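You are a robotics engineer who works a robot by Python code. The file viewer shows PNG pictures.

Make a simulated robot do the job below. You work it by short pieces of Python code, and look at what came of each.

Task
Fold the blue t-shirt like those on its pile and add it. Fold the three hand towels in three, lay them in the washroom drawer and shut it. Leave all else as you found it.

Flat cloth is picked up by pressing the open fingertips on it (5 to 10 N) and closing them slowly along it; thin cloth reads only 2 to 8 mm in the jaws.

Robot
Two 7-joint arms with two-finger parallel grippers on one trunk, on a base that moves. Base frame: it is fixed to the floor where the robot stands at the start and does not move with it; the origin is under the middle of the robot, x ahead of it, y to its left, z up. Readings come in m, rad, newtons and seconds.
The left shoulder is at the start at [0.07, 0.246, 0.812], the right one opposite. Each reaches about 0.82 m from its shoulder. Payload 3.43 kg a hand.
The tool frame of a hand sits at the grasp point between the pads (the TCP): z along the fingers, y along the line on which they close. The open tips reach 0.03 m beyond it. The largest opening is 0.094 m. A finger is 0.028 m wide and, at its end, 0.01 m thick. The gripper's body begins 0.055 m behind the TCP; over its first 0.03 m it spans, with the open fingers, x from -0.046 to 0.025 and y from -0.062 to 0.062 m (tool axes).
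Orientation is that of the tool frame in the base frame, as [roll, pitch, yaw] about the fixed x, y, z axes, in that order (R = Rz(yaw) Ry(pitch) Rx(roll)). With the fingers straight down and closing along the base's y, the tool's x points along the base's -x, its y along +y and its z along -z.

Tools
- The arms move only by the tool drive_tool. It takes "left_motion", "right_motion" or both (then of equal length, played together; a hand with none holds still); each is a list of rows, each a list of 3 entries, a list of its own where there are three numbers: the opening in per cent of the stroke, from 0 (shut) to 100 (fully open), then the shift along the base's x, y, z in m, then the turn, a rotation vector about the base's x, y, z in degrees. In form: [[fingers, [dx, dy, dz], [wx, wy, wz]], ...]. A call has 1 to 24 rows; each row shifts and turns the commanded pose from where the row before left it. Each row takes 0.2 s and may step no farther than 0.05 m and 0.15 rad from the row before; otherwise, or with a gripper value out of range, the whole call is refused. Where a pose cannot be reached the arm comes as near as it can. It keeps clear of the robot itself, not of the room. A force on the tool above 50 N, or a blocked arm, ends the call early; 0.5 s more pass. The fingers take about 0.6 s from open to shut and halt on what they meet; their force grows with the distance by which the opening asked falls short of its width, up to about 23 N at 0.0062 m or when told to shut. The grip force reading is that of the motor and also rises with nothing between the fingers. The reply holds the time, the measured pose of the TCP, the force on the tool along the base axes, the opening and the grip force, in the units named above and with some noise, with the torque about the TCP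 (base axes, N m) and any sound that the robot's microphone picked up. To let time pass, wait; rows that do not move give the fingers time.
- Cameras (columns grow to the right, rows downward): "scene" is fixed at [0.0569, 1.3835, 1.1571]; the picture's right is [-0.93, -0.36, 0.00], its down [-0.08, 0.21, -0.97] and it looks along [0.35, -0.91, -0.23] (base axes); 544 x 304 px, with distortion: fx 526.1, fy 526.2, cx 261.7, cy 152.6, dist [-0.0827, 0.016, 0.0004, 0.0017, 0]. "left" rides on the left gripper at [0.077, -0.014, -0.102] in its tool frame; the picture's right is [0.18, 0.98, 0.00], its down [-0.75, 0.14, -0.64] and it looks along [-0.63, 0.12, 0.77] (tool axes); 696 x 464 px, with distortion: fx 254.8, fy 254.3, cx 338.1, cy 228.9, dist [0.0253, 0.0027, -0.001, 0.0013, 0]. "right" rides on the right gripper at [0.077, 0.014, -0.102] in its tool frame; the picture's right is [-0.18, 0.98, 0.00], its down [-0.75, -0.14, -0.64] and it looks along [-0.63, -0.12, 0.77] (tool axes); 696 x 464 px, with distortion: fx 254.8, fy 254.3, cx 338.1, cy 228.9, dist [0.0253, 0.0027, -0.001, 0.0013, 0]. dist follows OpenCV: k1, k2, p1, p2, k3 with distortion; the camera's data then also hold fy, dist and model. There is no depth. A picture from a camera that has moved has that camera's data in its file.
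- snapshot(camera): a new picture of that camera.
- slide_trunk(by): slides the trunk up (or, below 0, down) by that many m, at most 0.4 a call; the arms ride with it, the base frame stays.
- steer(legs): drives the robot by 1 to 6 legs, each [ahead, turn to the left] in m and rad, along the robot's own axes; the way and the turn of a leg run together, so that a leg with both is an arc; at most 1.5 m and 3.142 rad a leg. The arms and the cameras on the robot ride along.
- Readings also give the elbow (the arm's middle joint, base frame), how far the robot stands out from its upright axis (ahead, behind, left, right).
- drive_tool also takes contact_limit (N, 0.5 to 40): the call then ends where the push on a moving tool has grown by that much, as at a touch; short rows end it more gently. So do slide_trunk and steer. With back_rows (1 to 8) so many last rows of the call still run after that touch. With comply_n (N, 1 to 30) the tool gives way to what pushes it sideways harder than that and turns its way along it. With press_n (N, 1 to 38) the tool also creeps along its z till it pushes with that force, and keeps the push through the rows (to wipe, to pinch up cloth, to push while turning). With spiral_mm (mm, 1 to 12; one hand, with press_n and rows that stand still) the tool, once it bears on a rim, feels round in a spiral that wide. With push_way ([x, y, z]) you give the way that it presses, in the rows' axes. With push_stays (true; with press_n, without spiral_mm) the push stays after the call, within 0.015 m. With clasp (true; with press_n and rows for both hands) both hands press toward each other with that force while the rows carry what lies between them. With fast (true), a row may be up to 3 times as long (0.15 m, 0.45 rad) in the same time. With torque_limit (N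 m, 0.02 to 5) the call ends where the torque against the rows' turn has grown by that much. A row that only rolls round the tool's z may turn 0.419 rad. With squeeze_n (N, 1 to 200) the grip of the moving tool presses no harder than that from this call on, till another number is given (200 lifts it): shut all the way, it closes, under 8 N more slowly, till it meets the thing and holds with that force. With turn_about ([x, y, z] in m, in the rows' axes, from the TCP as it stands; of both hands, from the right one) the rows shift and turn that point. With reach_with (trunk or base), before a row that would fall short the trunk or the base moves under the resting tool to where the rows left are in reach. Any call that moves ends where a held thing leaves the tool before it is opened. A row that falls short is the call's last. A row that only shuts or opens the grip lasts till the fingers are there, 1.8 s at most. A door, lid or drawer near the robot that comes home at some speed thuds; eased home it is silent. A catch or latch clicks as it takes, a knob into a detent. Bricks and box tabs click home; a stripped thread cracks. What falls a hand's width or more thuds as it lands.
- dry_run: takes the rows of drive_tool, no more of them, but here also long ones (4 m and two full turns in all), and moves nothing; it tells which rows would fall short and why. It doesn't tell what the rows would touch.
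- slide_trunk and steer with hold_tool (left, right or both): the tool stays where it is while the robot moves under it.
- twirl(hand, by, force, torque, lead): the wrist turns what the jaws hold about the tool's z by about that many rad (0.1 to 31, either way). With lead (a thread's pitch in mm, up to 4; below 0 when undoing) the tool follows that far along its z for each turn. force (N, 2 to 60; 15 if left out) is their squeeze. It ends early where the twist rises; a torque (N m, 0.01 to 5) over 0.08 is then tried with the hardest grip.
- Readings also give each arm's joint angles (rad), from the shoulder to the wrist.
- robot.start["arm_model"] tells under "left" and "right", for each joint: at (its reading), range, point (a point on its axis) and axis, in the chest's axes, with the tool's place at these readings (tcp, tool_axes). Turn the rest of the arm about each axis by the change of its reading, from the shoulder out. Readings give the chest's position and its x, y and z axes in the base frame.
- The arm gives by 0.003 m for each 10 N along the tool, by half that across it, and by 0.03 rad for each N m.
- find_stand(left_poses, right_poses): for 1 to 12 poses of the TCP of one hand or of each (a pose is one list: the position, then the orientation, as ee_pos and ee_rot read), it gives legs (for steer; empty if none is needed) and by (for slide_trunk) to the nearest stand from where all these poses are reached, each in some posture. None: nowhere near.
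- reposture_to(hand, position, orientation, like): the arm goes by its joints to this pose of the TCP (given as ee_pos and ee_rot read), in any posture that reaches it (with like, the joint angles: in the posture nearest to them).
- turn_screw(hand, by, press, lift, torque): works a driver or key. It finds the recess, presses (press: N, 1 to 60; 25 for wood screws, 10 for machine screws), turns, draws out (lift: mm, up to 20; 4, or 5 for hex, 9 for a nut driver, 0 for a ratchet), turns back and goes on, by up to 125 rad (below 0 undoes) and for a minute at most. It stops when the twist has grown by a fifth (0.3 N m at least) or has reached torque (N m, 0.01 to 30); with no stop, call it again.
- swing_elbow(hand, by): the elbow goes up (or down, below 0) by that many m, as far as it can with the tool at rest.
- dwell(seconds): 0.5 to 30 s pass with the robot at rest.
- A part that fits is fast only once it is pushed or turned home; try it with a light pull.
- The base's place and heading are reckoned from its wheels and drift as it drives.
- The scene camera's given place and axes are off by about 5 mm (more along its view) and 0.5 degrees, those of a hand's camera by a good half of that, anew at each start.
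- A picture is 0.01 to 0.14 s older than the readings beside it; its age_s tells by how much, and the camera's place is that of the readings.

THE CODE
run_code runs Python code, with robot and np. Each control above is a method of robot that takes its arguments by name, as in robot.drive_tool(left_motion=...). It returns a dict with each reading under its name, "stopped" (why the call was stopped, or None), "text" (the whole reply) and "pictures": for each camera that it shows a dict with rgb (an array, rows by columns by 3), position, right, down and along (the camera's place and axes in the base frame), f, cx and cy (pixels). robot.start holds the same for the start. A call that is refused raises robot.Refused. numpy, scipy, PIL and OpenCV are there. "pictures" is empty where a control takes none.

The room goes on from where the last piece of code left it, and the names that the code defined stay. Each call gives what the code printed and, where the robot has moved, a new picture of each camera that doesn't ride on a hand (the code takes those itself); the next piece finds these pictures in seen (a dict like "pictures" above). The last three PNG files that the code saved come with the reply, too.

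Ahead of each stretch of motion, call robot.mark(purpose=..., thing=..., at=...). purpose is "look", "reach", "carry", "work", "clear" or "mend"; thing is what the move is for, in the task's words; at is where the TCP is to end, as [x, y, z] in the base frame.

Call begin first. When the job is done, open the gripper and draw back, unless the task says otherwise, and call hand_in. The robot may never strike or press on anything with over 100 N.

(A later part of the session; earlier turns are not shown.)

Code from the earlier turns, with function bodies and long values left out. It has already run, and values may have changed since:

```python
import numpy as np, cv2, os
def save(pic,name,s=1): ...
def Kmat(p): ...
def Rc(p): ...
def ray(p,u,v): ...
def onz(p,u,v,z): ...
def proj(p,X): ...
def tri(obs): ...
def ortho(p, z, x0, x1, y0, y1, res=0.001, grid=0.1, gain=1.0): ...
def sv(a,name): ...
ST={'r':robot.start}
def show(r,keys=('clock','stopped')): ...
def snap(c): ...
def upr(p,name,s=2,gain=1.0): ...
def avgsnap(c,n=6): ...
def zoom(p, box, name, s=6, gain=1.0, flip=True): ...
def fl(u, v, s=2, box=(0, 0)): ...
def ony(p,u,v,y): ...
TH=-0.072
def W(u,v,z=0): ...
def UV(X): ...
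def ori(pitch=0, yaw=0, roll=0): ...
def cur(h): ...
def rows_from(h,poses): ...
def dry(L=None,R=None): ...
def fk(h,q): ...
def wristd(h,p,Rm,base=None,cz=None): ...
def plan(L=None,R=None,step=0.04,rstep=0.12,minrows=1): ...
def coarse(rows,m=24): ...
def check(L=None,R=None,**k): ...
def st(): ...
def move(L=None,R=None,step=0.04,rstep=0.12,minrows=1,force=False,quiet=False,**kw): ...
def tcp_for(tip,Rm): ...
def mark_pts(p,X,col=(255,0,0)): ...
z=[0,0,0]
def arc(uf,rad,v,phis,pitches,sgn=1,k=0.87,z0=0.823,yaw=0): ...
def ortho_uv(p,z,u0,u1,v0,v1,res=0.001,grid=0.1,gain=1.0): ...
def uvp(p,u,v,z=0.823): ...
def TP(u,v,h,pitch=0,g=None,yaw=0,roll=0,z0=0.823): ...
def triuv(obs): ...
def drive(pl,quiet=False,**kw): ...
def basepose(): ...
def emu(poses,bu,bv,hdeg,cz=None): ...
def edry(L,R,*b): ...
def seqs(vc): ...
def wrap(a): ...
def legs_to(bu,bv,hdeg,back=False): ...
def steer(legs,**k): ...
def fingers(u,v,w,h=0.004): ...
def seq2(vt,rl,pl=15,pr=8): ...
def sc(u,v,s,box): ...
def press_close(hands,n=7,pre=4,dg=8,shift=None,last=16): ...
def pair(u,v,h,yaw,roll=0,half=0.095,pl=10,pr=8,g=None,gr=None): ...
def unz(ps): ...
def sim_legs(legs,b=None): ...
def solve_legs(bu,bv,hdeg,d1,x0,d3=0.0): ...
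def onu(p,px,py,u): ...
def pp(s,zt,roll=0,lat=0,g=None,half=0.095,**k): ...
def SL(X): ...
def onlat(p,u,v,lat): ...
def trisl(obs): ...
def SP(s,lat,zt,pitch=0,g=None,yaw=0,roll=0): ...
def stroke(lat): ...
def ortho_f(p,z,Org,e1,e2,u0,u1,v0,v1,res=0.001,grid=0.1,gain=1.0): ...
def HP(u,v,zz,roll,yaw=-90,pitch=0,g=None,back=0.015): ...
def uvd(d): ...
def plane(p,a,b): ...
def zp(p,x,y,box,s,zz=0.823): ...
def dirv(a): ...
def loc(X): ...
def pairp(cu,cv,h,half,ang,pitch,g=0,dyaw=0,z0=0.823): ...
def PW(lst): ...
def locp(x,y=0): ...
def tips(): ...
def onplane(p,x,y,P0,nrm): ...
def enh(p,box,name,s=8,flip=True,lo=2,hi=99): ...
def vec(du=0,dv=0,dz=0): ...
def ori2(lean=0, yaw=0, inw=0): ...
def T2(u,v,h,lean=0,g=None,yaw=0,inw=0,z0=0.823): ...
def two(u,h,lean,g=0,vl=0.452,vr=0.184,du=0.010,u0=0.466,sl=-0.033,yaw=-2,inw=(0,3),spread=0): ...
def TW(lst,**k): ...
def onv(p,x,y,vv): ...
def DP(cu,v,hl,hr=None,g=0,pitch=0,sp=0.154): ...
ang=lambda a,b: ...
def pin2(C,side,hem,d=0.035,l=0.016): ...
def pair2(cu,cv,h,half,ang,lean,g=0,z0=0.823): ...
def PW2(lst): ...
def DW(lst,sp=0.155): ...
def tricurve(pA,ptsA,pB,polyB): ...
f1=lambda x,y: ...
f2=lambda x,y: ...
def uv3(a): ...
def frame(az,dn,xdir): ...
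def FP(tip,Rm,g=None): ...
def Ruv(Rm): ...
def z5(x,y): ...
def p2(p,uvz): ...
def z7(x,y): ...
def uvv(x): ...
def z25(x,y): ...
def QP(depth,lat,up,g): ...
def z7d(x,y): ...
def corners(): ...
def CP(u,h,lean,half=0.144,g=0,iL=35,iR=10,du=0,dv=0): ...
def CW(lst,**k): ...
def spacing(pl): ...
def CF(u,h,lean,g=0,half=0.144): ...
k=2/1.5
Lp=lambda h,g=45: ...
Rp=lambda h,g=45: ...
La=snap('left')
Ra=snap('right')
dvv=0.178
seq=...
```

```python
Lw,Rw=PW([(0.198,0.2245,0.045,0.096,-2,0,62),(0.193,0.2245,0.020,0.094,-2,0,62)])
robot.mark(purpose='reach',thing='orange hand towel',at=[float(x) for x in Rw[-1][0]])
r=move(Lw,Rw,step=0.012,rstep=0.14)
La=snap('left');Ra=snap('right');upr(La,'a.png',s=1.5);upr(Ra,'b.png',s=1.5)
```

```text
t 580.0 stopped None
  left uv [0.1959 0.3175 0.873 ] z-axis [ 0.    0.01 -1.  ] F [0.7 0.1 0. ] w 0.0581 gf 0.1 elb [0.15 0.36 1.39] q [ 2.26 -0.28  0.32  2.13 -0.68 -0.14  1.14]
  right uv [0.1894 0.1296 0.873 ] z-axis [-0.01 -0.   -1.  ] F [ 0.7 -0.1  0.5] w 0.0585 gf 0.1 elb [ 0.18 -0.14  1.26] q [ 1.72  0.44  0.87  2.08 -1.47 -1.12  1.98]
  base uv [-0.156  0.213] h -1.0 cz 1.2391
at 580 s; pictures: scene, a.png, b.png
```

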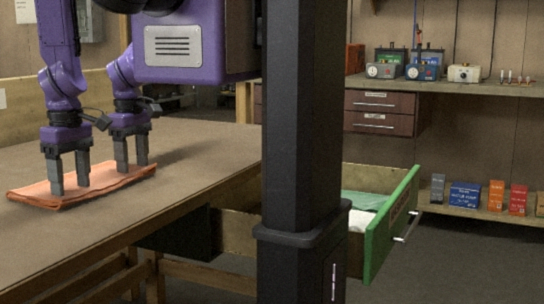

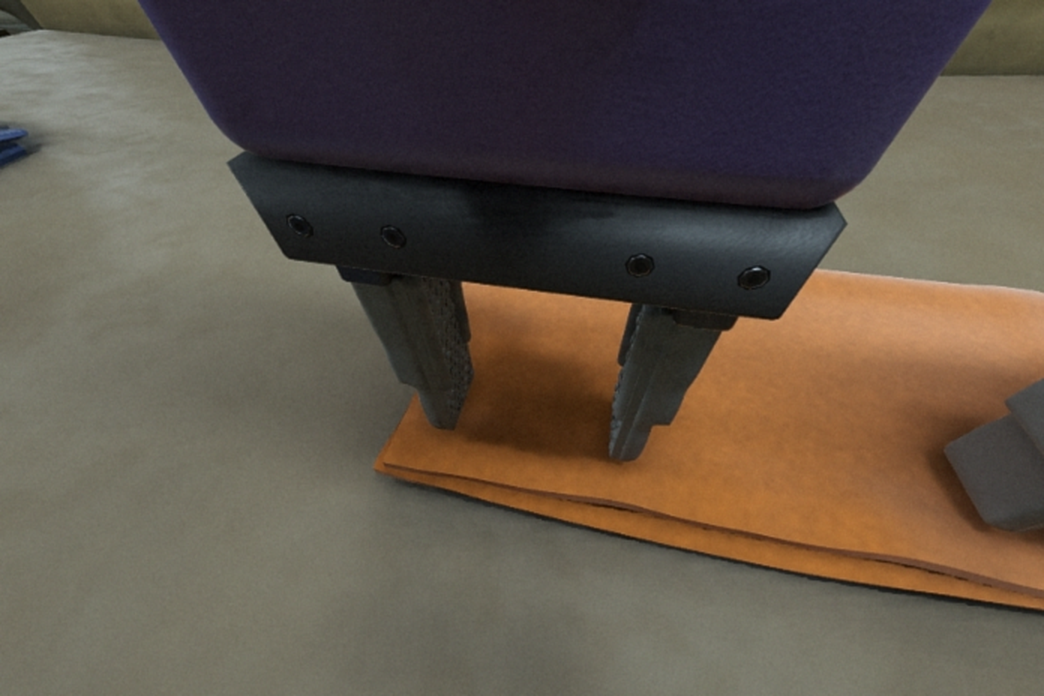

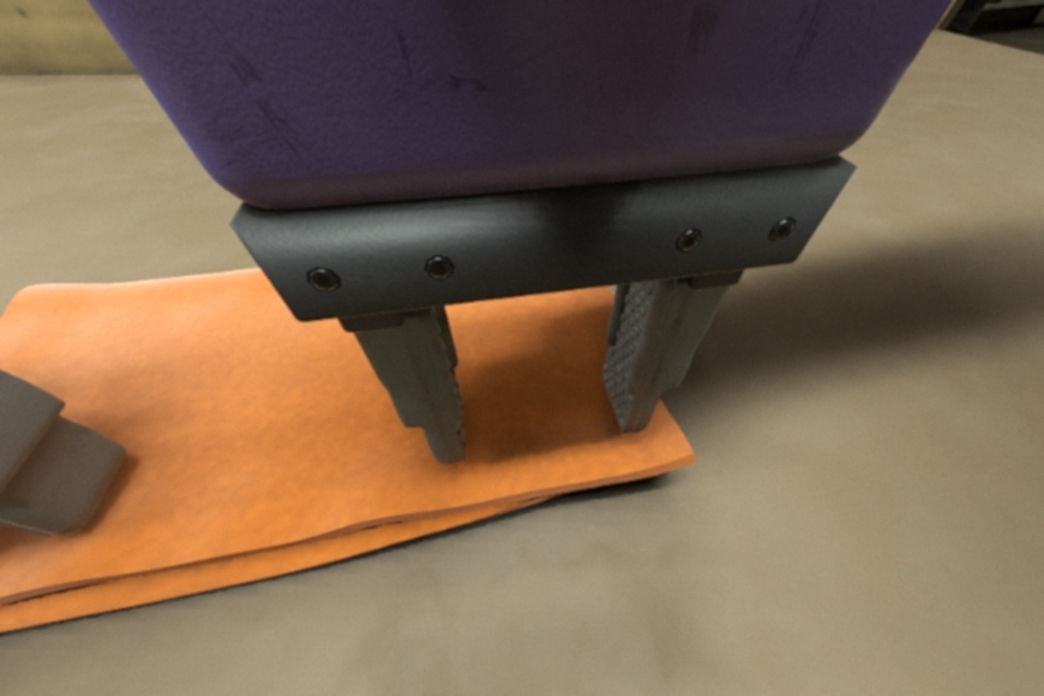

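```python
dl=dirv(-2+90)
r=press_close(['left','right'],n=8,pre=4,dg=8,shift={'left':vec(-0.017*dl[0],-0.017*dl[1],0),'right':vec(0.017*dl[0],0.017*dl[1],0)},last=22)
La=snap('left');Ra=snap('right');upr(La,'a.png',s=1.5);upr(Ra,'b.png',s=1.5)
```

```text
pressed [('left', 0.8603, [1.0, 0.5, 7.4]), ('right', 0.8623, [1.1, -0.3, 6.9])]
t 585.2 stopped None
  left uv [0.1949 0.3015 0.86  ] z-axis [ 0.    0.01 -1.  ] F [0.3 2.9 8.5] w 0.0137 gf 23.4 elb [0.15 0.35 1.38] q [ 2.22 -0.34  0.33  2.08 -0.64 -0.15  1.16]
  right uv [0.1897 0.1463 0.8603] z-axis [ 0. -0. -1.] F [ 1.4 -1.9  6.3] w 0.0129 gf 21.8 elb [ 0.19 -0.12  1.25] q [ 1.69  0.36  0.87  2.03 -1.49 -1.1   2.01]
  base uv [-0.156  0.213] h -1.0 cz 1.2391
at 585 s; pictures: scene, a.png, b.png
```

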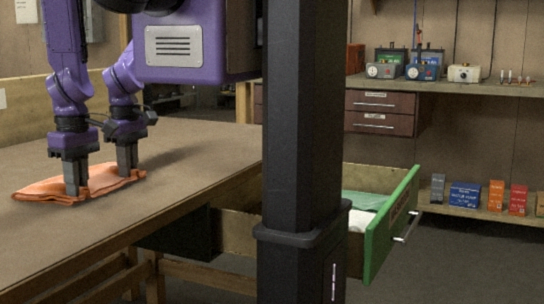

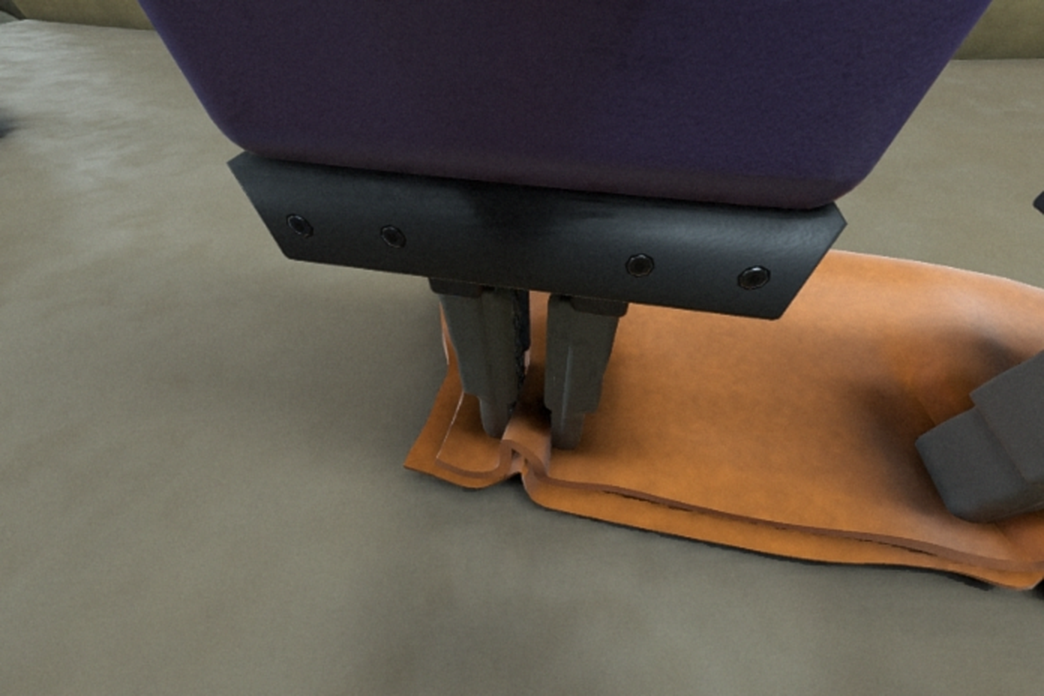

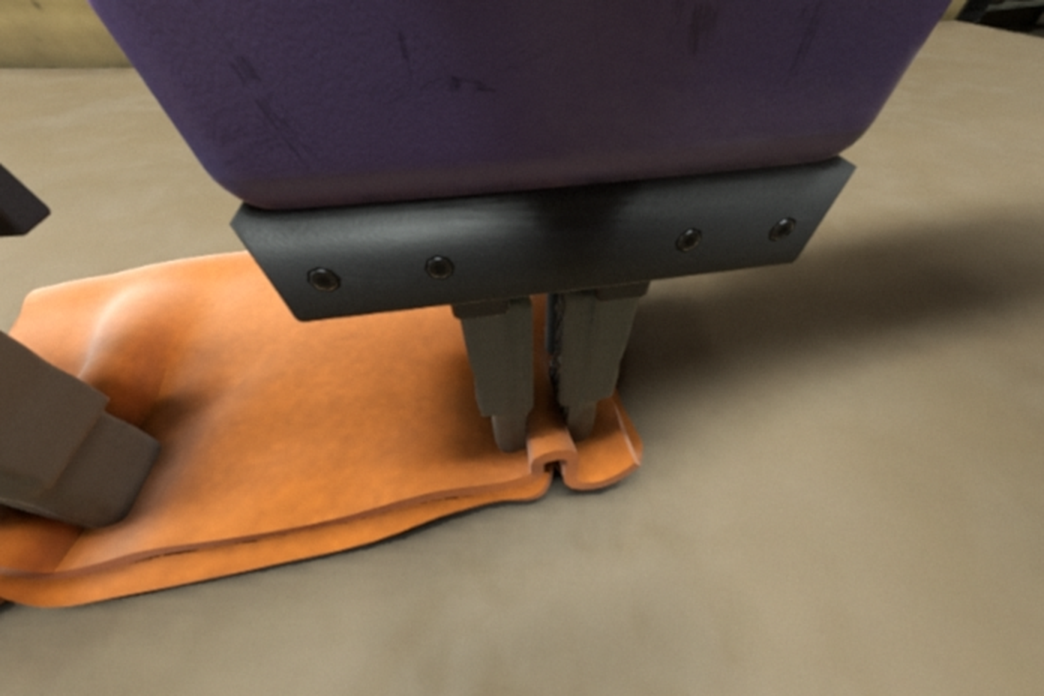

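```python
Lw,Rw=PW([(0.205,0.223,0.055,0.0778,-2,0),(0.245,0.214,0.13,0.0778,-1.5,0),(0.27,0.206,0.18,0.078,-1,0)])
robot.mark(purpose='carry',thing='orange hand towel',at=[float(x) for x in W(-0.25,0.0,0.695)])
r=move(Lw,Rw,step=0.022)
La=snap('left');Ra=snap('right');upr(La,'a.png',s=1.3);upr(Ra,'b.png',s=1.3)
S=snap('scene');zoom(S,(0,40,200,240),'c.png',s=4,flip=False)
```

```text
t 587.7 stopped None
  left uv [0.2716 0.2834 1.0305] z-axis [-0. -0. -1.] F [ 0.4  0.2 -0.6] w 0.0133 gf 23.4 elb [0.11 0.46 1.46] q [ 2.51  0.08  0.55  1.99 -0.37 -0.83  1.1 ]
  right uv [0.269  0.1277 1.0304] z-axis [-0.  0. -1.] F [ 0.5 -0.1 -0.4] w 0.0125 gf 20.7 elb [ 0.15 -0.17  1.34] q [ 2.01  0.54  1.07  1.98 -0.9  -1.41  1.7 ]
  base uv [-0.156  0.213] h -1.0 cz 1.2386
at 588 s; pictures: scene, a.png, b.png, c.png
```

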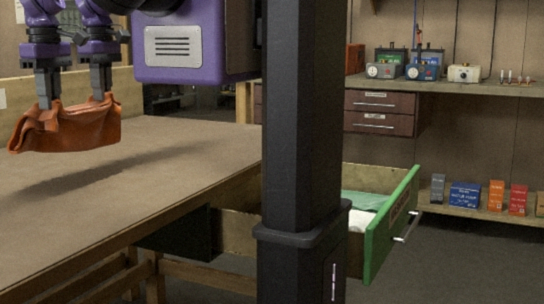

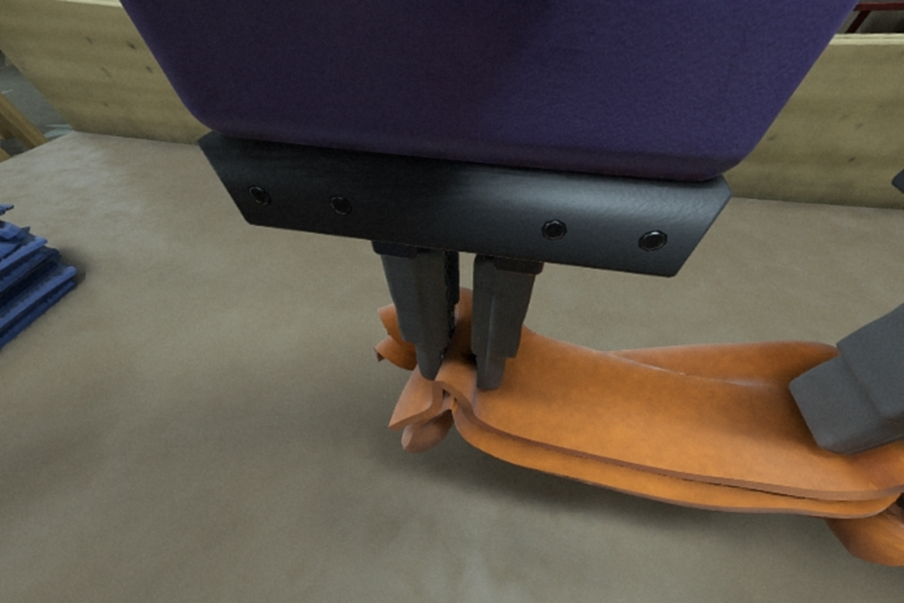

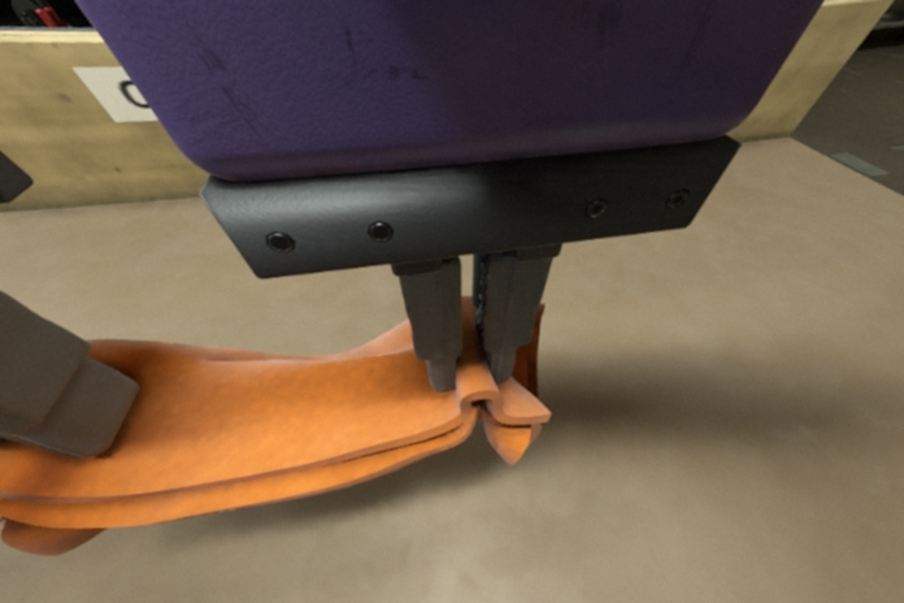

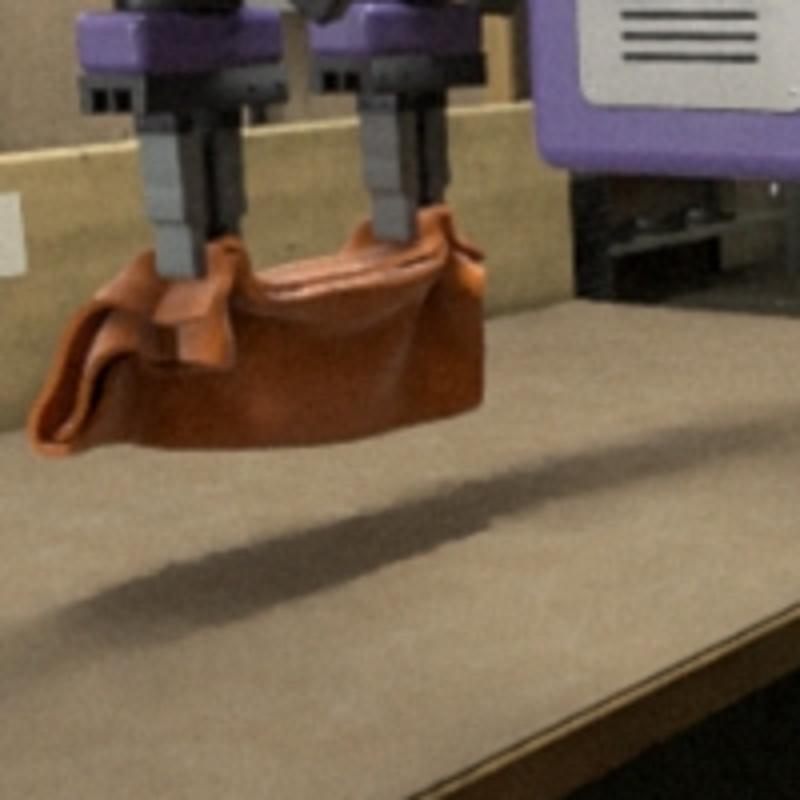

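```python
r=steer([[0,TH+np.radians(-90)-basepose()[2]]])
La=snap('left');Ra=snap('right');upr(La,'a.png');upr(Ra,'b.png')
```

```text
t 593.4 stopped None
  left uv [-0.0723 -0.2105  1.0298] z-axis [-0.  0. -1.] F [-0.7 -0.5 -0.8] w 0.0118 gf 19.8 elb [ 0.1  -0.05  1.46] q [ 2.51  0.08  0.55  1.99 -0.37 -0.83  1.1 ]
  right uv [-0.2286 -0.2121  1.0301] z-axis [ 0.    0.01 -1.  ] F [ 0.3 -0.3  0. ] w 0.0084 gf 22.5 elb [-0.52 -0.1   1.34] q [ 2.01  0.54  1.07  1.98 -0.9  -1.41  1.7 ]
  base uv [-0.151  0.213] h -89.7 cz 1.2386
at 593 s; pictures: scene, a.png, b.png
```

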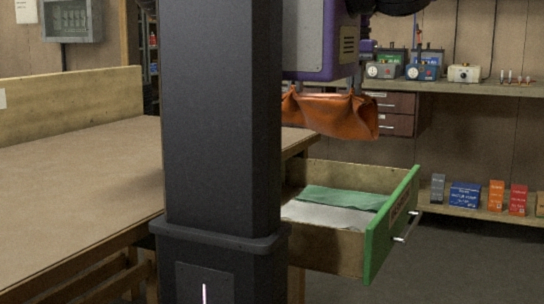

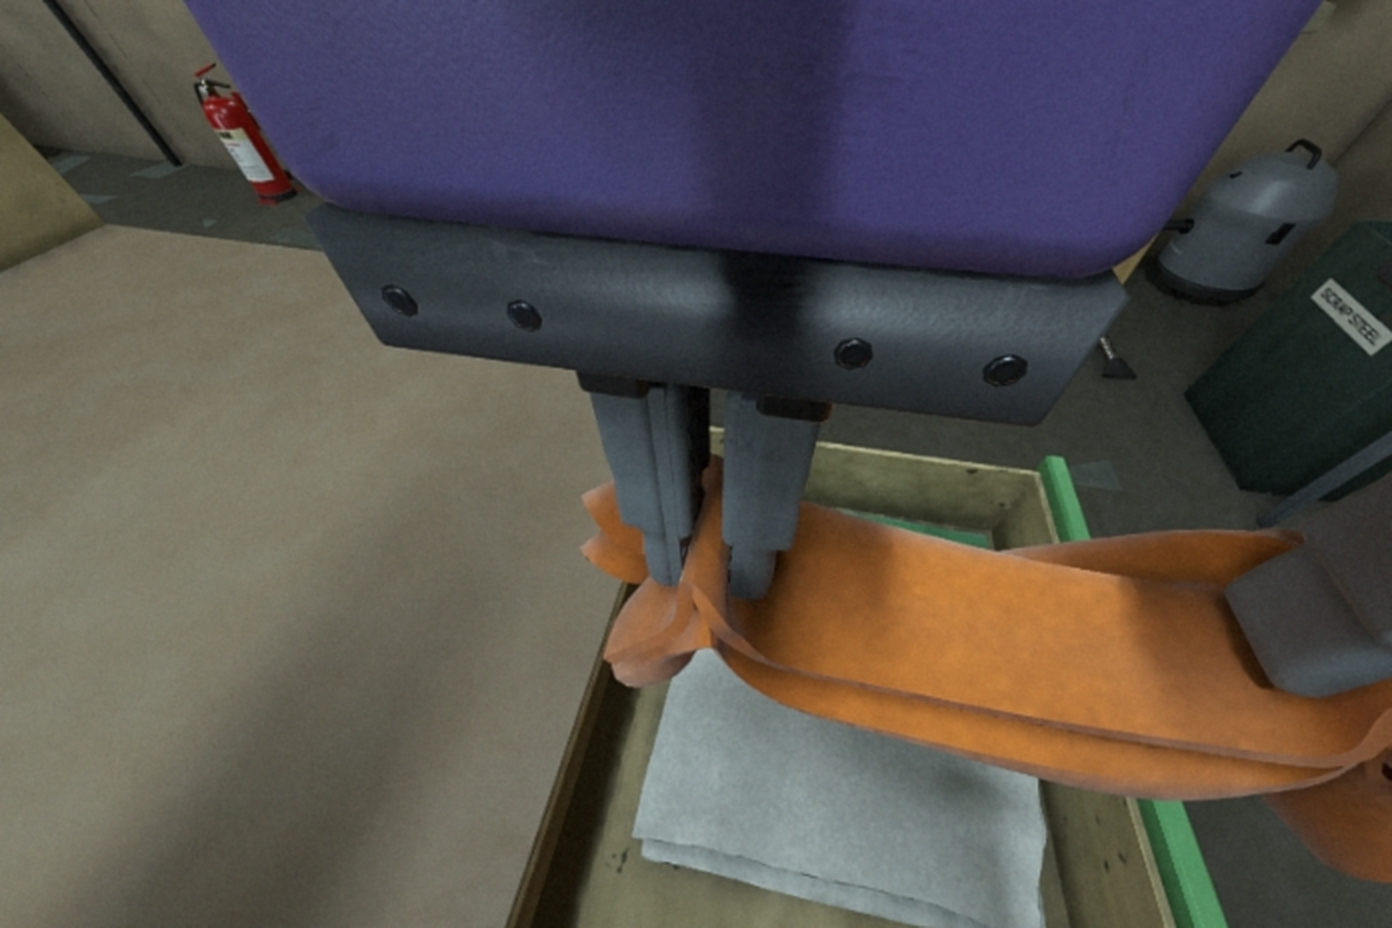

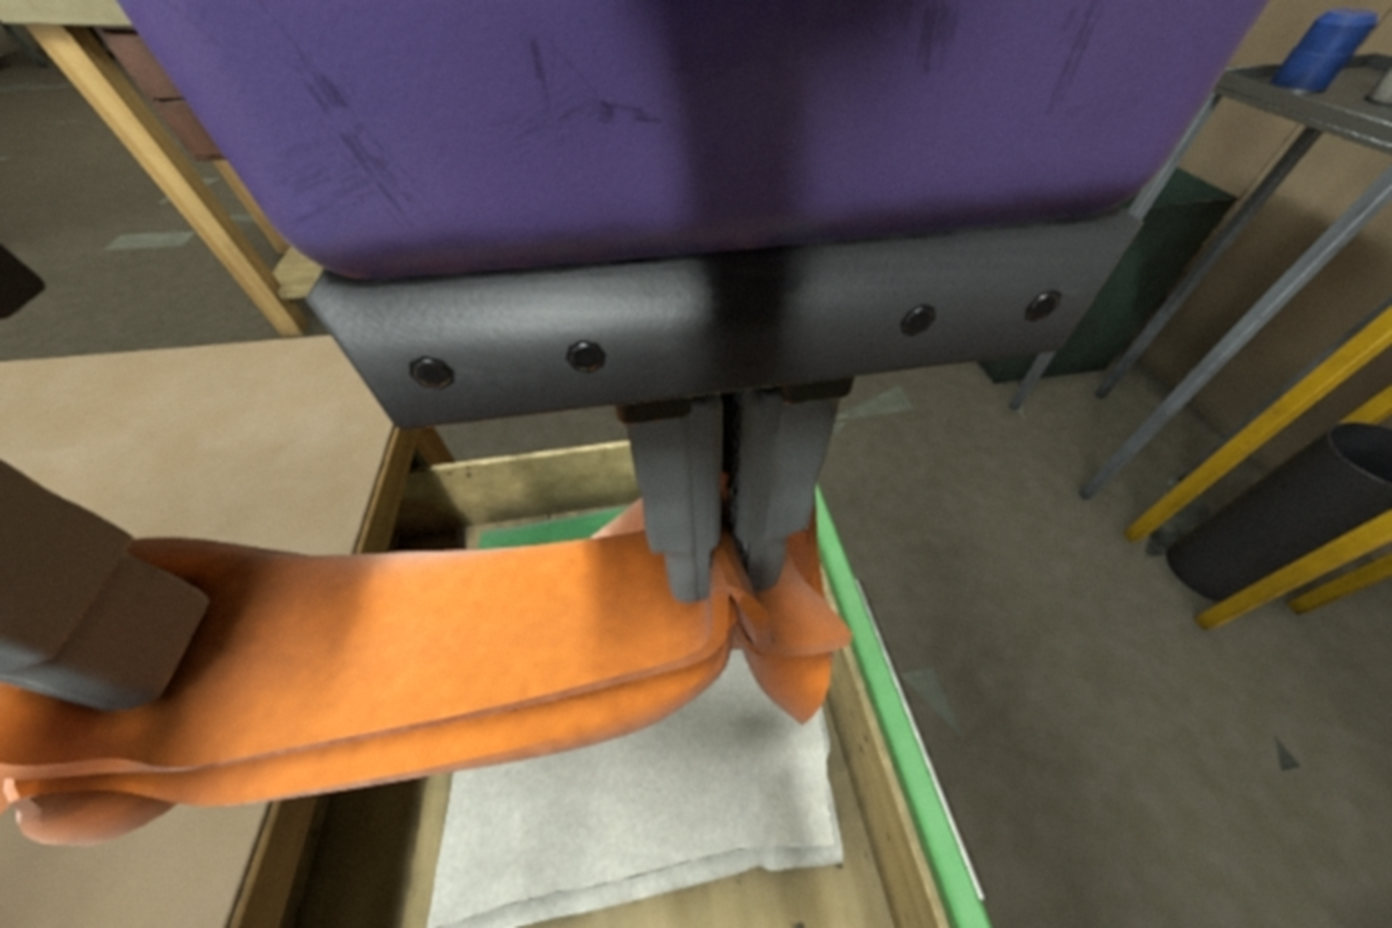

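```python
print('white near edge',uvp(La,643,858,0.655),uvp(La,850,905,0.655),uvp(Ra,843,863,0.655),uvp(Ra,600,903,0.655))
print('table edge',uvp(La,505,925,0.819),uvp(Ra,225,925,0.819),'front inner top',uvp(Ra,905,830,0.75),uvp(La,1135,800,0.75))
seq=[(-.158,-.125,.30),(-.162,-.06,.20),(-.166,-.05,.105),(-.169,-.025,.07,.065),(-.171,-.004,.056,.044)]
Lw,Rw=DW(seq);print(check(Lw,Rw,step=0.03))
```

```text
white near edge [-0.034 -0.148] [-0.184 -0.15 ] [-0.31  -0.137] [-0.135 -0.148]
table edge [ 0.002 -0.11 ] [-0.   -0.17] front inner top [-0.334 -0.145] [-0.338 -0.232]
every row is in reach
at 593 s; pictures: scene
```

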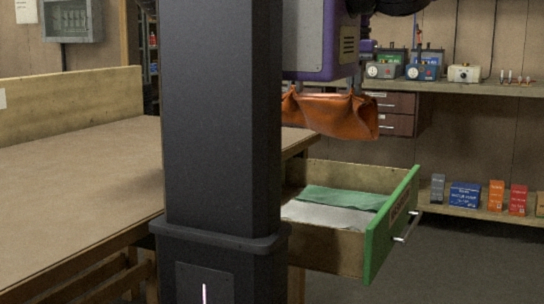

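```python
r=move(Lw,Rw,step=0.03)
La=snap('left');Ra=snap('right');upr(La,'a.png',s=1.6,gain=1.1);upr(Ra,'b.png',s=1.6)
```

```text
t 597.5 stopped None
  left uv [-0.0938 -0.0038  0.7365] z-axis [-0. -0. -1.] F [ 0.2 -0.8 -0.9] w 0.0106 gf 18.0 elb [ 0.1  -0.14  1.17] q [ 1.41  0.06  0.61  1.98 -2.02 -0.96  2.54]
  right uv [-0.2479 -0.0043  0.7244] z-axis [ 0.  0. -1.] F [-0.1 -1.1  0.2] w 0.0084 gf 23.0 elb [-0.47 -0.12  1.14] q [ 1.29  0.31  0.66  2.01 -2.12 -1.05  2.43]
  base uv [-0.151  0.213] h -89.6 cz 1.2391
at 598 s; pictures: scene, a.png, b.png
```

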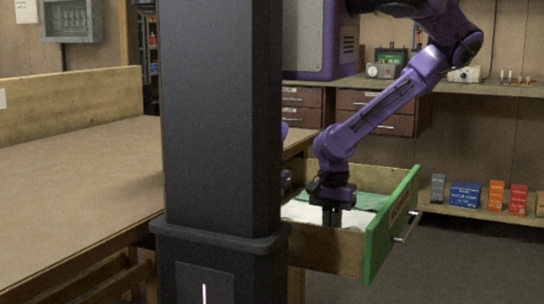

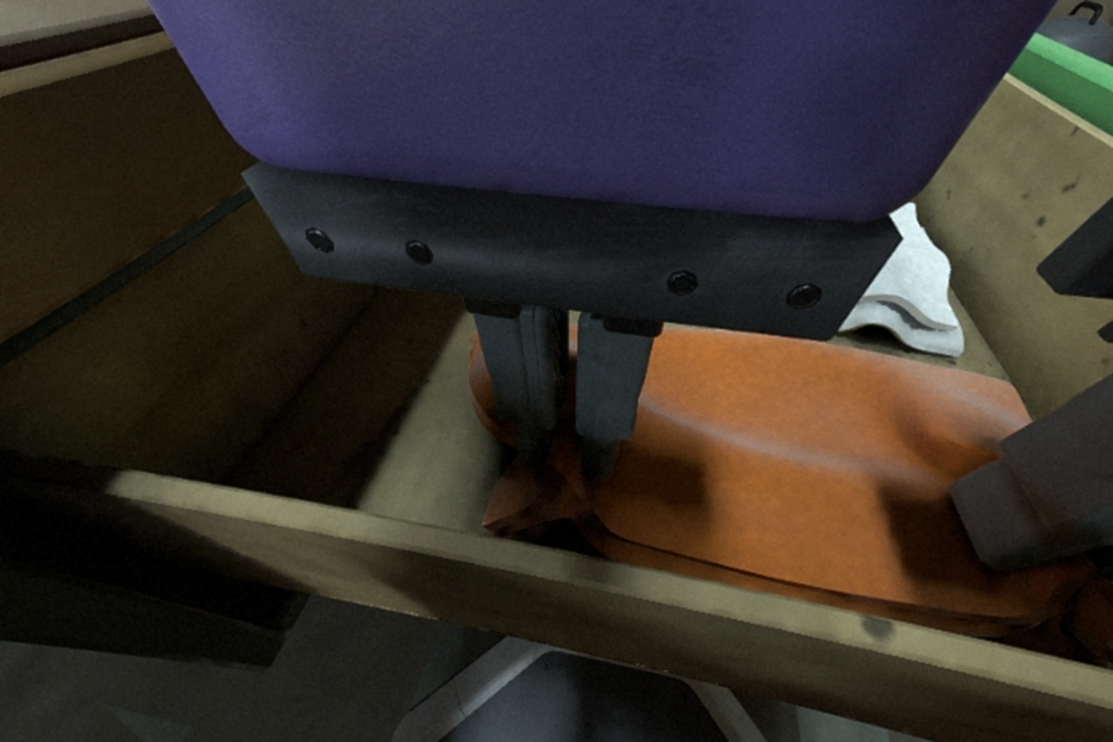

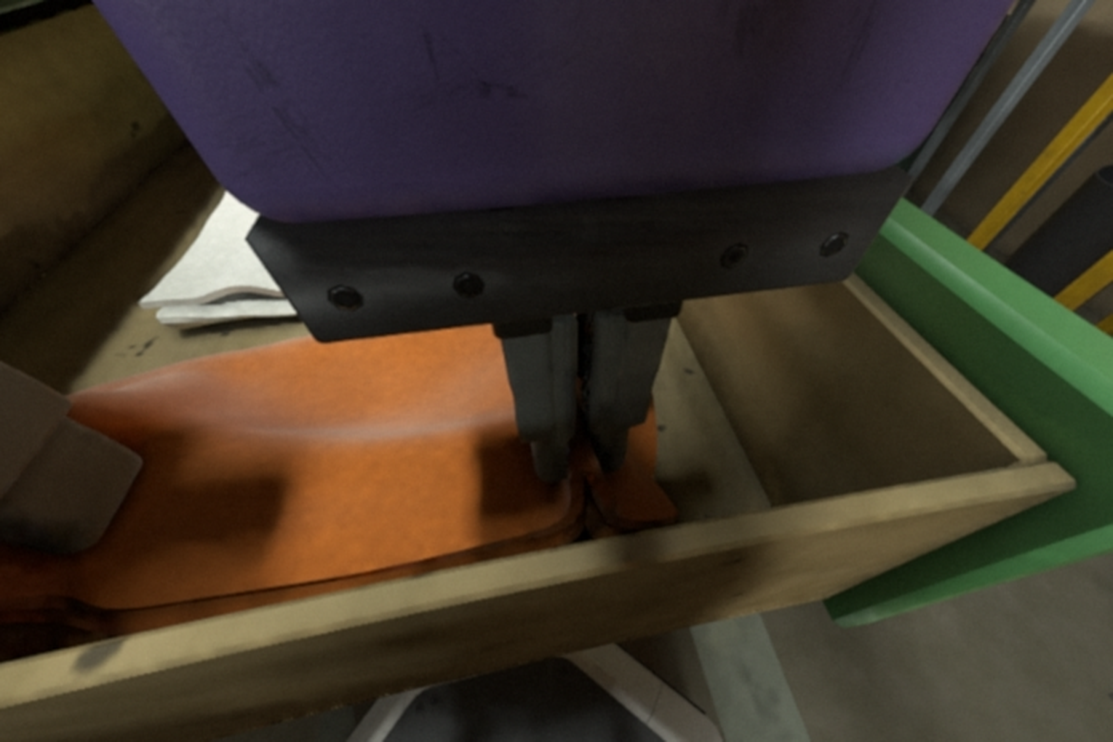

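```python
k6=2/1.6
print('far edge',[uvp(Ra,x*k6,y*k6,0.664) for x,y in [(80,392),(200,360),(330,338),(480,325)]],[uvp(La,x*k6,y*k6,0.664) for x,y in [(680,327),(830,342),(1008,381)]])
print('near wall inner top',uvp(Ra,600*k6,539*k6,0.75),uvp(Ra,200*k6,620*k6,0.75),uvp(La,500*k6,538*k6,0.75),'outer',uvp(Ra,600*k6,566*k6,0.75))
print('floor/near... front',uvp(Ra,770*k6,505*k6,0.651))
enh(La,(270,190,430,350),'a.png',s=5);enh(Ra,(280,190,450,350),'b.png',s=5)
```

```text
far edge [array([-0.026, -0.092]), array([-0.072, -0.104]), array([-0.133, -0.109]), array([-0.214, -0.105])] [array([-0.141, -0.121]), array([-0.229, -0.125]), array([-0.314, -0.111])]
near wall inner top [-0.243  0.05 ] [-0.179  0.05 ] [-0.09   0.047] outer [-0.242  0.054]
floor/near... front [-0.332  0.019]
at 598 s; pictures: a.png, b.png
```

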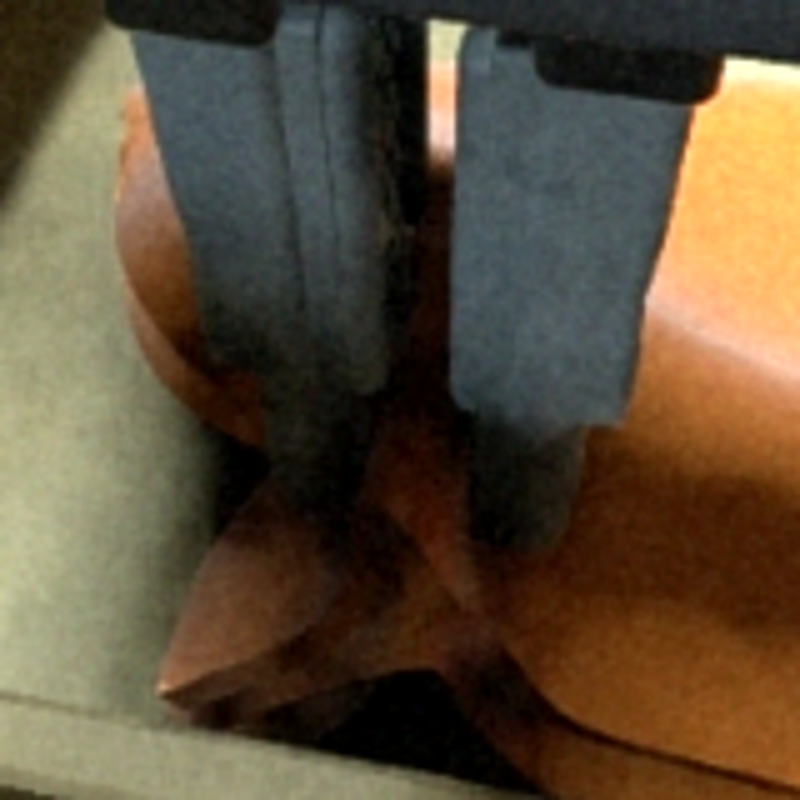

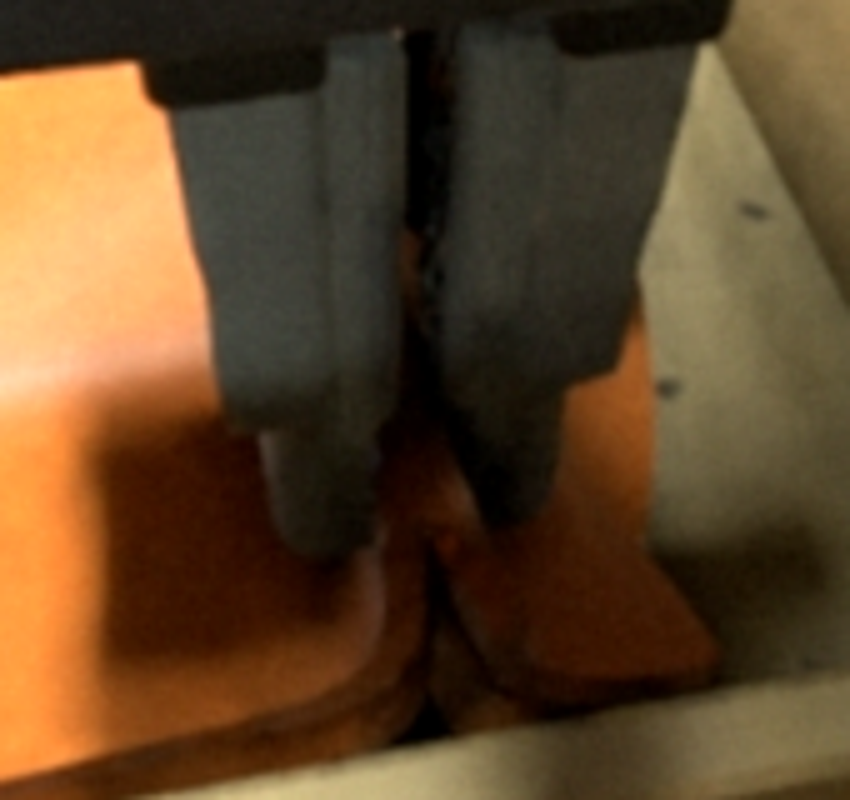

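```python
seq=[(-.170,0.002,.048,.036),(-.148,0.007,.042,.016),(-.148,0.008,.033,.015),(-.166,0.008,.014,.014)]
Lw,Rw=DW(seq)
r=move(Lw,Rw,step=0.012,contact_limit=10)
La=snap('left');Ra=snap('right');enh(La,(150,160,600,400),'a.png',s=3);enh(Ra,(100,160,550,400),'b.png',s=3)
```

```text
t 601.4 stopped None
  left uv [-0.0882  0.0085  0.6971] z-axis [ 0.  0. -1.] F [ 2.5 -0.7  6.6] w 0.0106 gf 17.6 elb [ 0.09 -0.13  1.13] q [ 1.29  0.04  0.57  1.87 -2.1  -0.94  2.56]
  right uv [-0.2437  0.0088  0.6958] z-axis [ 0.01 -0.   -1.  ] F [ 0.6 -0.8  2. ] w 0.0084 gf 22.3 elb [-0.46 -0.12  1.11] q [ 1.2   0.27  0.65  1.92 -2.19 -1.04  2.46]
  base uv [-0.151  0.213] h -89.6 cz 1.2391
at 601 s; pictures: scene, a.png, b.png
```

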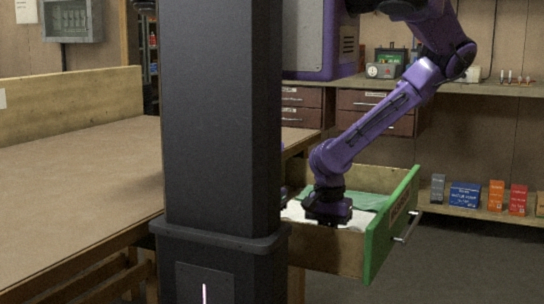

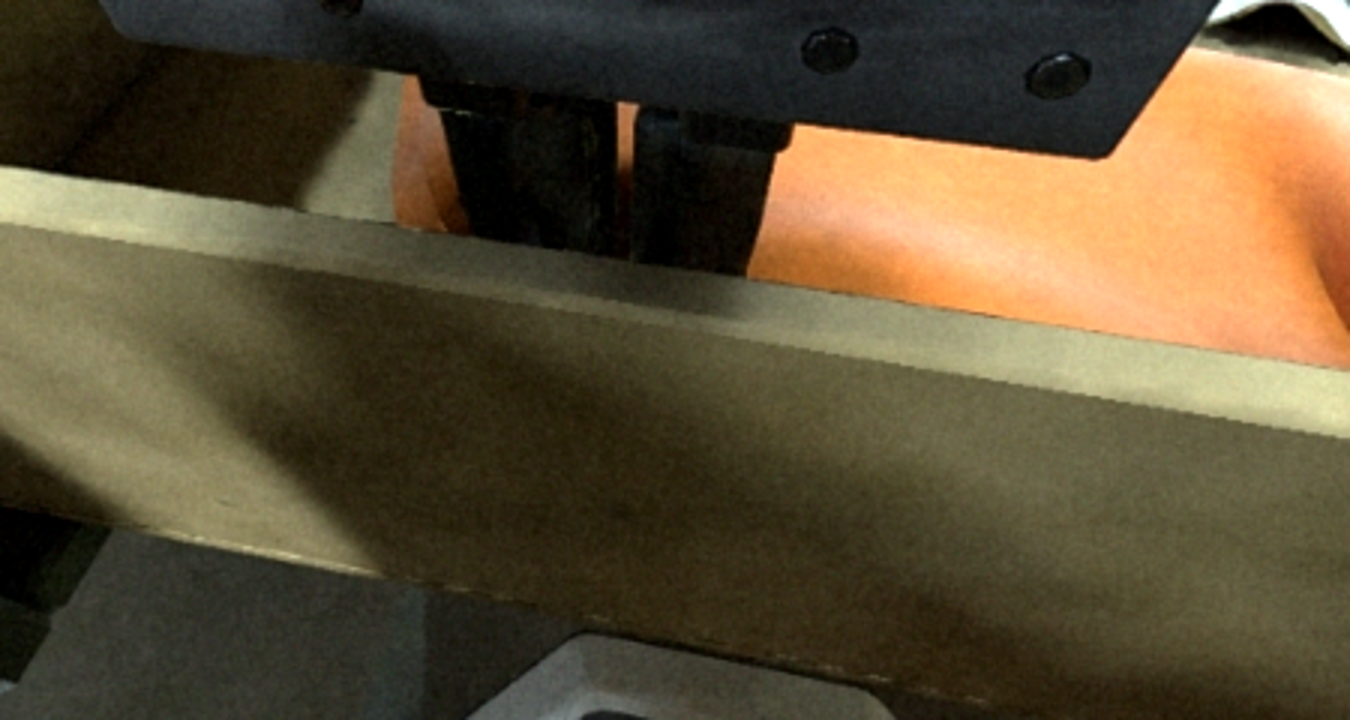

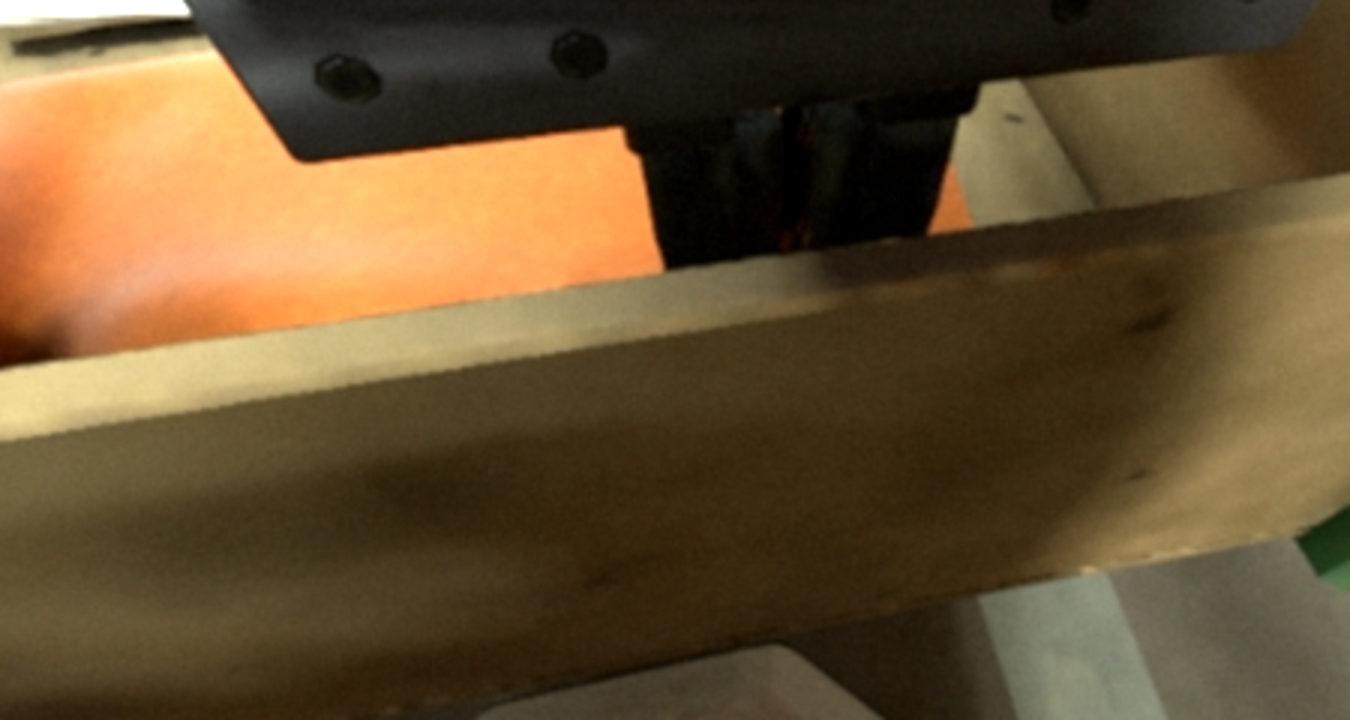

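```python
gs=[16,24,32,40,48,55,62];n_=len(gs)
sL=[float(x) for x in np.array(vec(0.019,0,0))/n_];sR=[float(x) for x in np.array(vec(-0.019,0,0))/n_]
robot.mark(purpose='work',thing='orange hand towel',at=[float(x) for x in cur('right')[0]+np.array(vec(-0.019,0,0))])
r=drive({'left':[[g,sL,z] for g in gs],'right':[[g,sR,z] for g in gs]},press_n=4.5,push_way=[0,0,-1])
pL,RL_=cur('left');pR,RR_=cur('right')
Lw=[(pL+np.array(vec(-0.003,0,0.03)),RL_,62),(pL+np.array(vec(-0.012,-0.025,0.12)),RL_,62)]
Rw=[(pR+np.array(vec(0.003,0,0.03)),RR_,62),(pR+np.array(vec(0.006,-0.025,0.12)),RR_,62)]
robot.mark(purpose='clear',thing='orange hand towel',at=[float(x) for x in Rw[-1][0]])
r=move(Lw,Rw,step=0.025)
La=snap('left');Ra=snap('right');upr(La,'a.png',gain=1.3);upr(Ra,'b.png',gain=1.2)
```

```text
t 603.2 stopped None
  left uv [-0.07    0.0078  0.6924] z-axis [ 0.  0. -1.] F [-1.2  0.2  1.1] w 0.0585 gf 0.6 elb [ 0.11 -0.13  1.13] q [ 1.29  0.09  0.55  1.89 -2.16 -0.92  2.56]
  right uv [-0.2618  0.0087  0.6927] z-axis [ 0. -0. -1.] F [ 1.6 -1.3  1.9] w 0.0581 gf 0.1 elb [-0.47 -0.11  1.12] q [ 1.21  0.31  0.62  1.94 -2.23 -1.02  2.46]
  base uv [-0.151  0.213] h -89.6 cz 1.2391
t 604.7 stopped None
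  left uv [-0.0818 -0.0166  0.8117] z-axis [ 0.  0. -1.] F [ 0.4 -0.3 -1. ] w 0.0585 gf 0.1 elb [ 0.12 -0.15  1.24] q [ 1.65  0.14  0.66  2.21 -1.88 -0.97  2.51]
  right uv [-0.2565 -0.0162  0.812 ] z-axis [ 0. -0. -1.] F [ 0.  -0.4 -0.7] w 0.0581 gf 0.0 elb [-0.49 -0.13  1.21] q [ 1.56  0.39  0.69  2.28 -1.96 -1.12  2.43]
  base uv [-0.151  0.213] h -89.6 cz 1.239
at 605 s; pictures: scene, a.png, b.png
```

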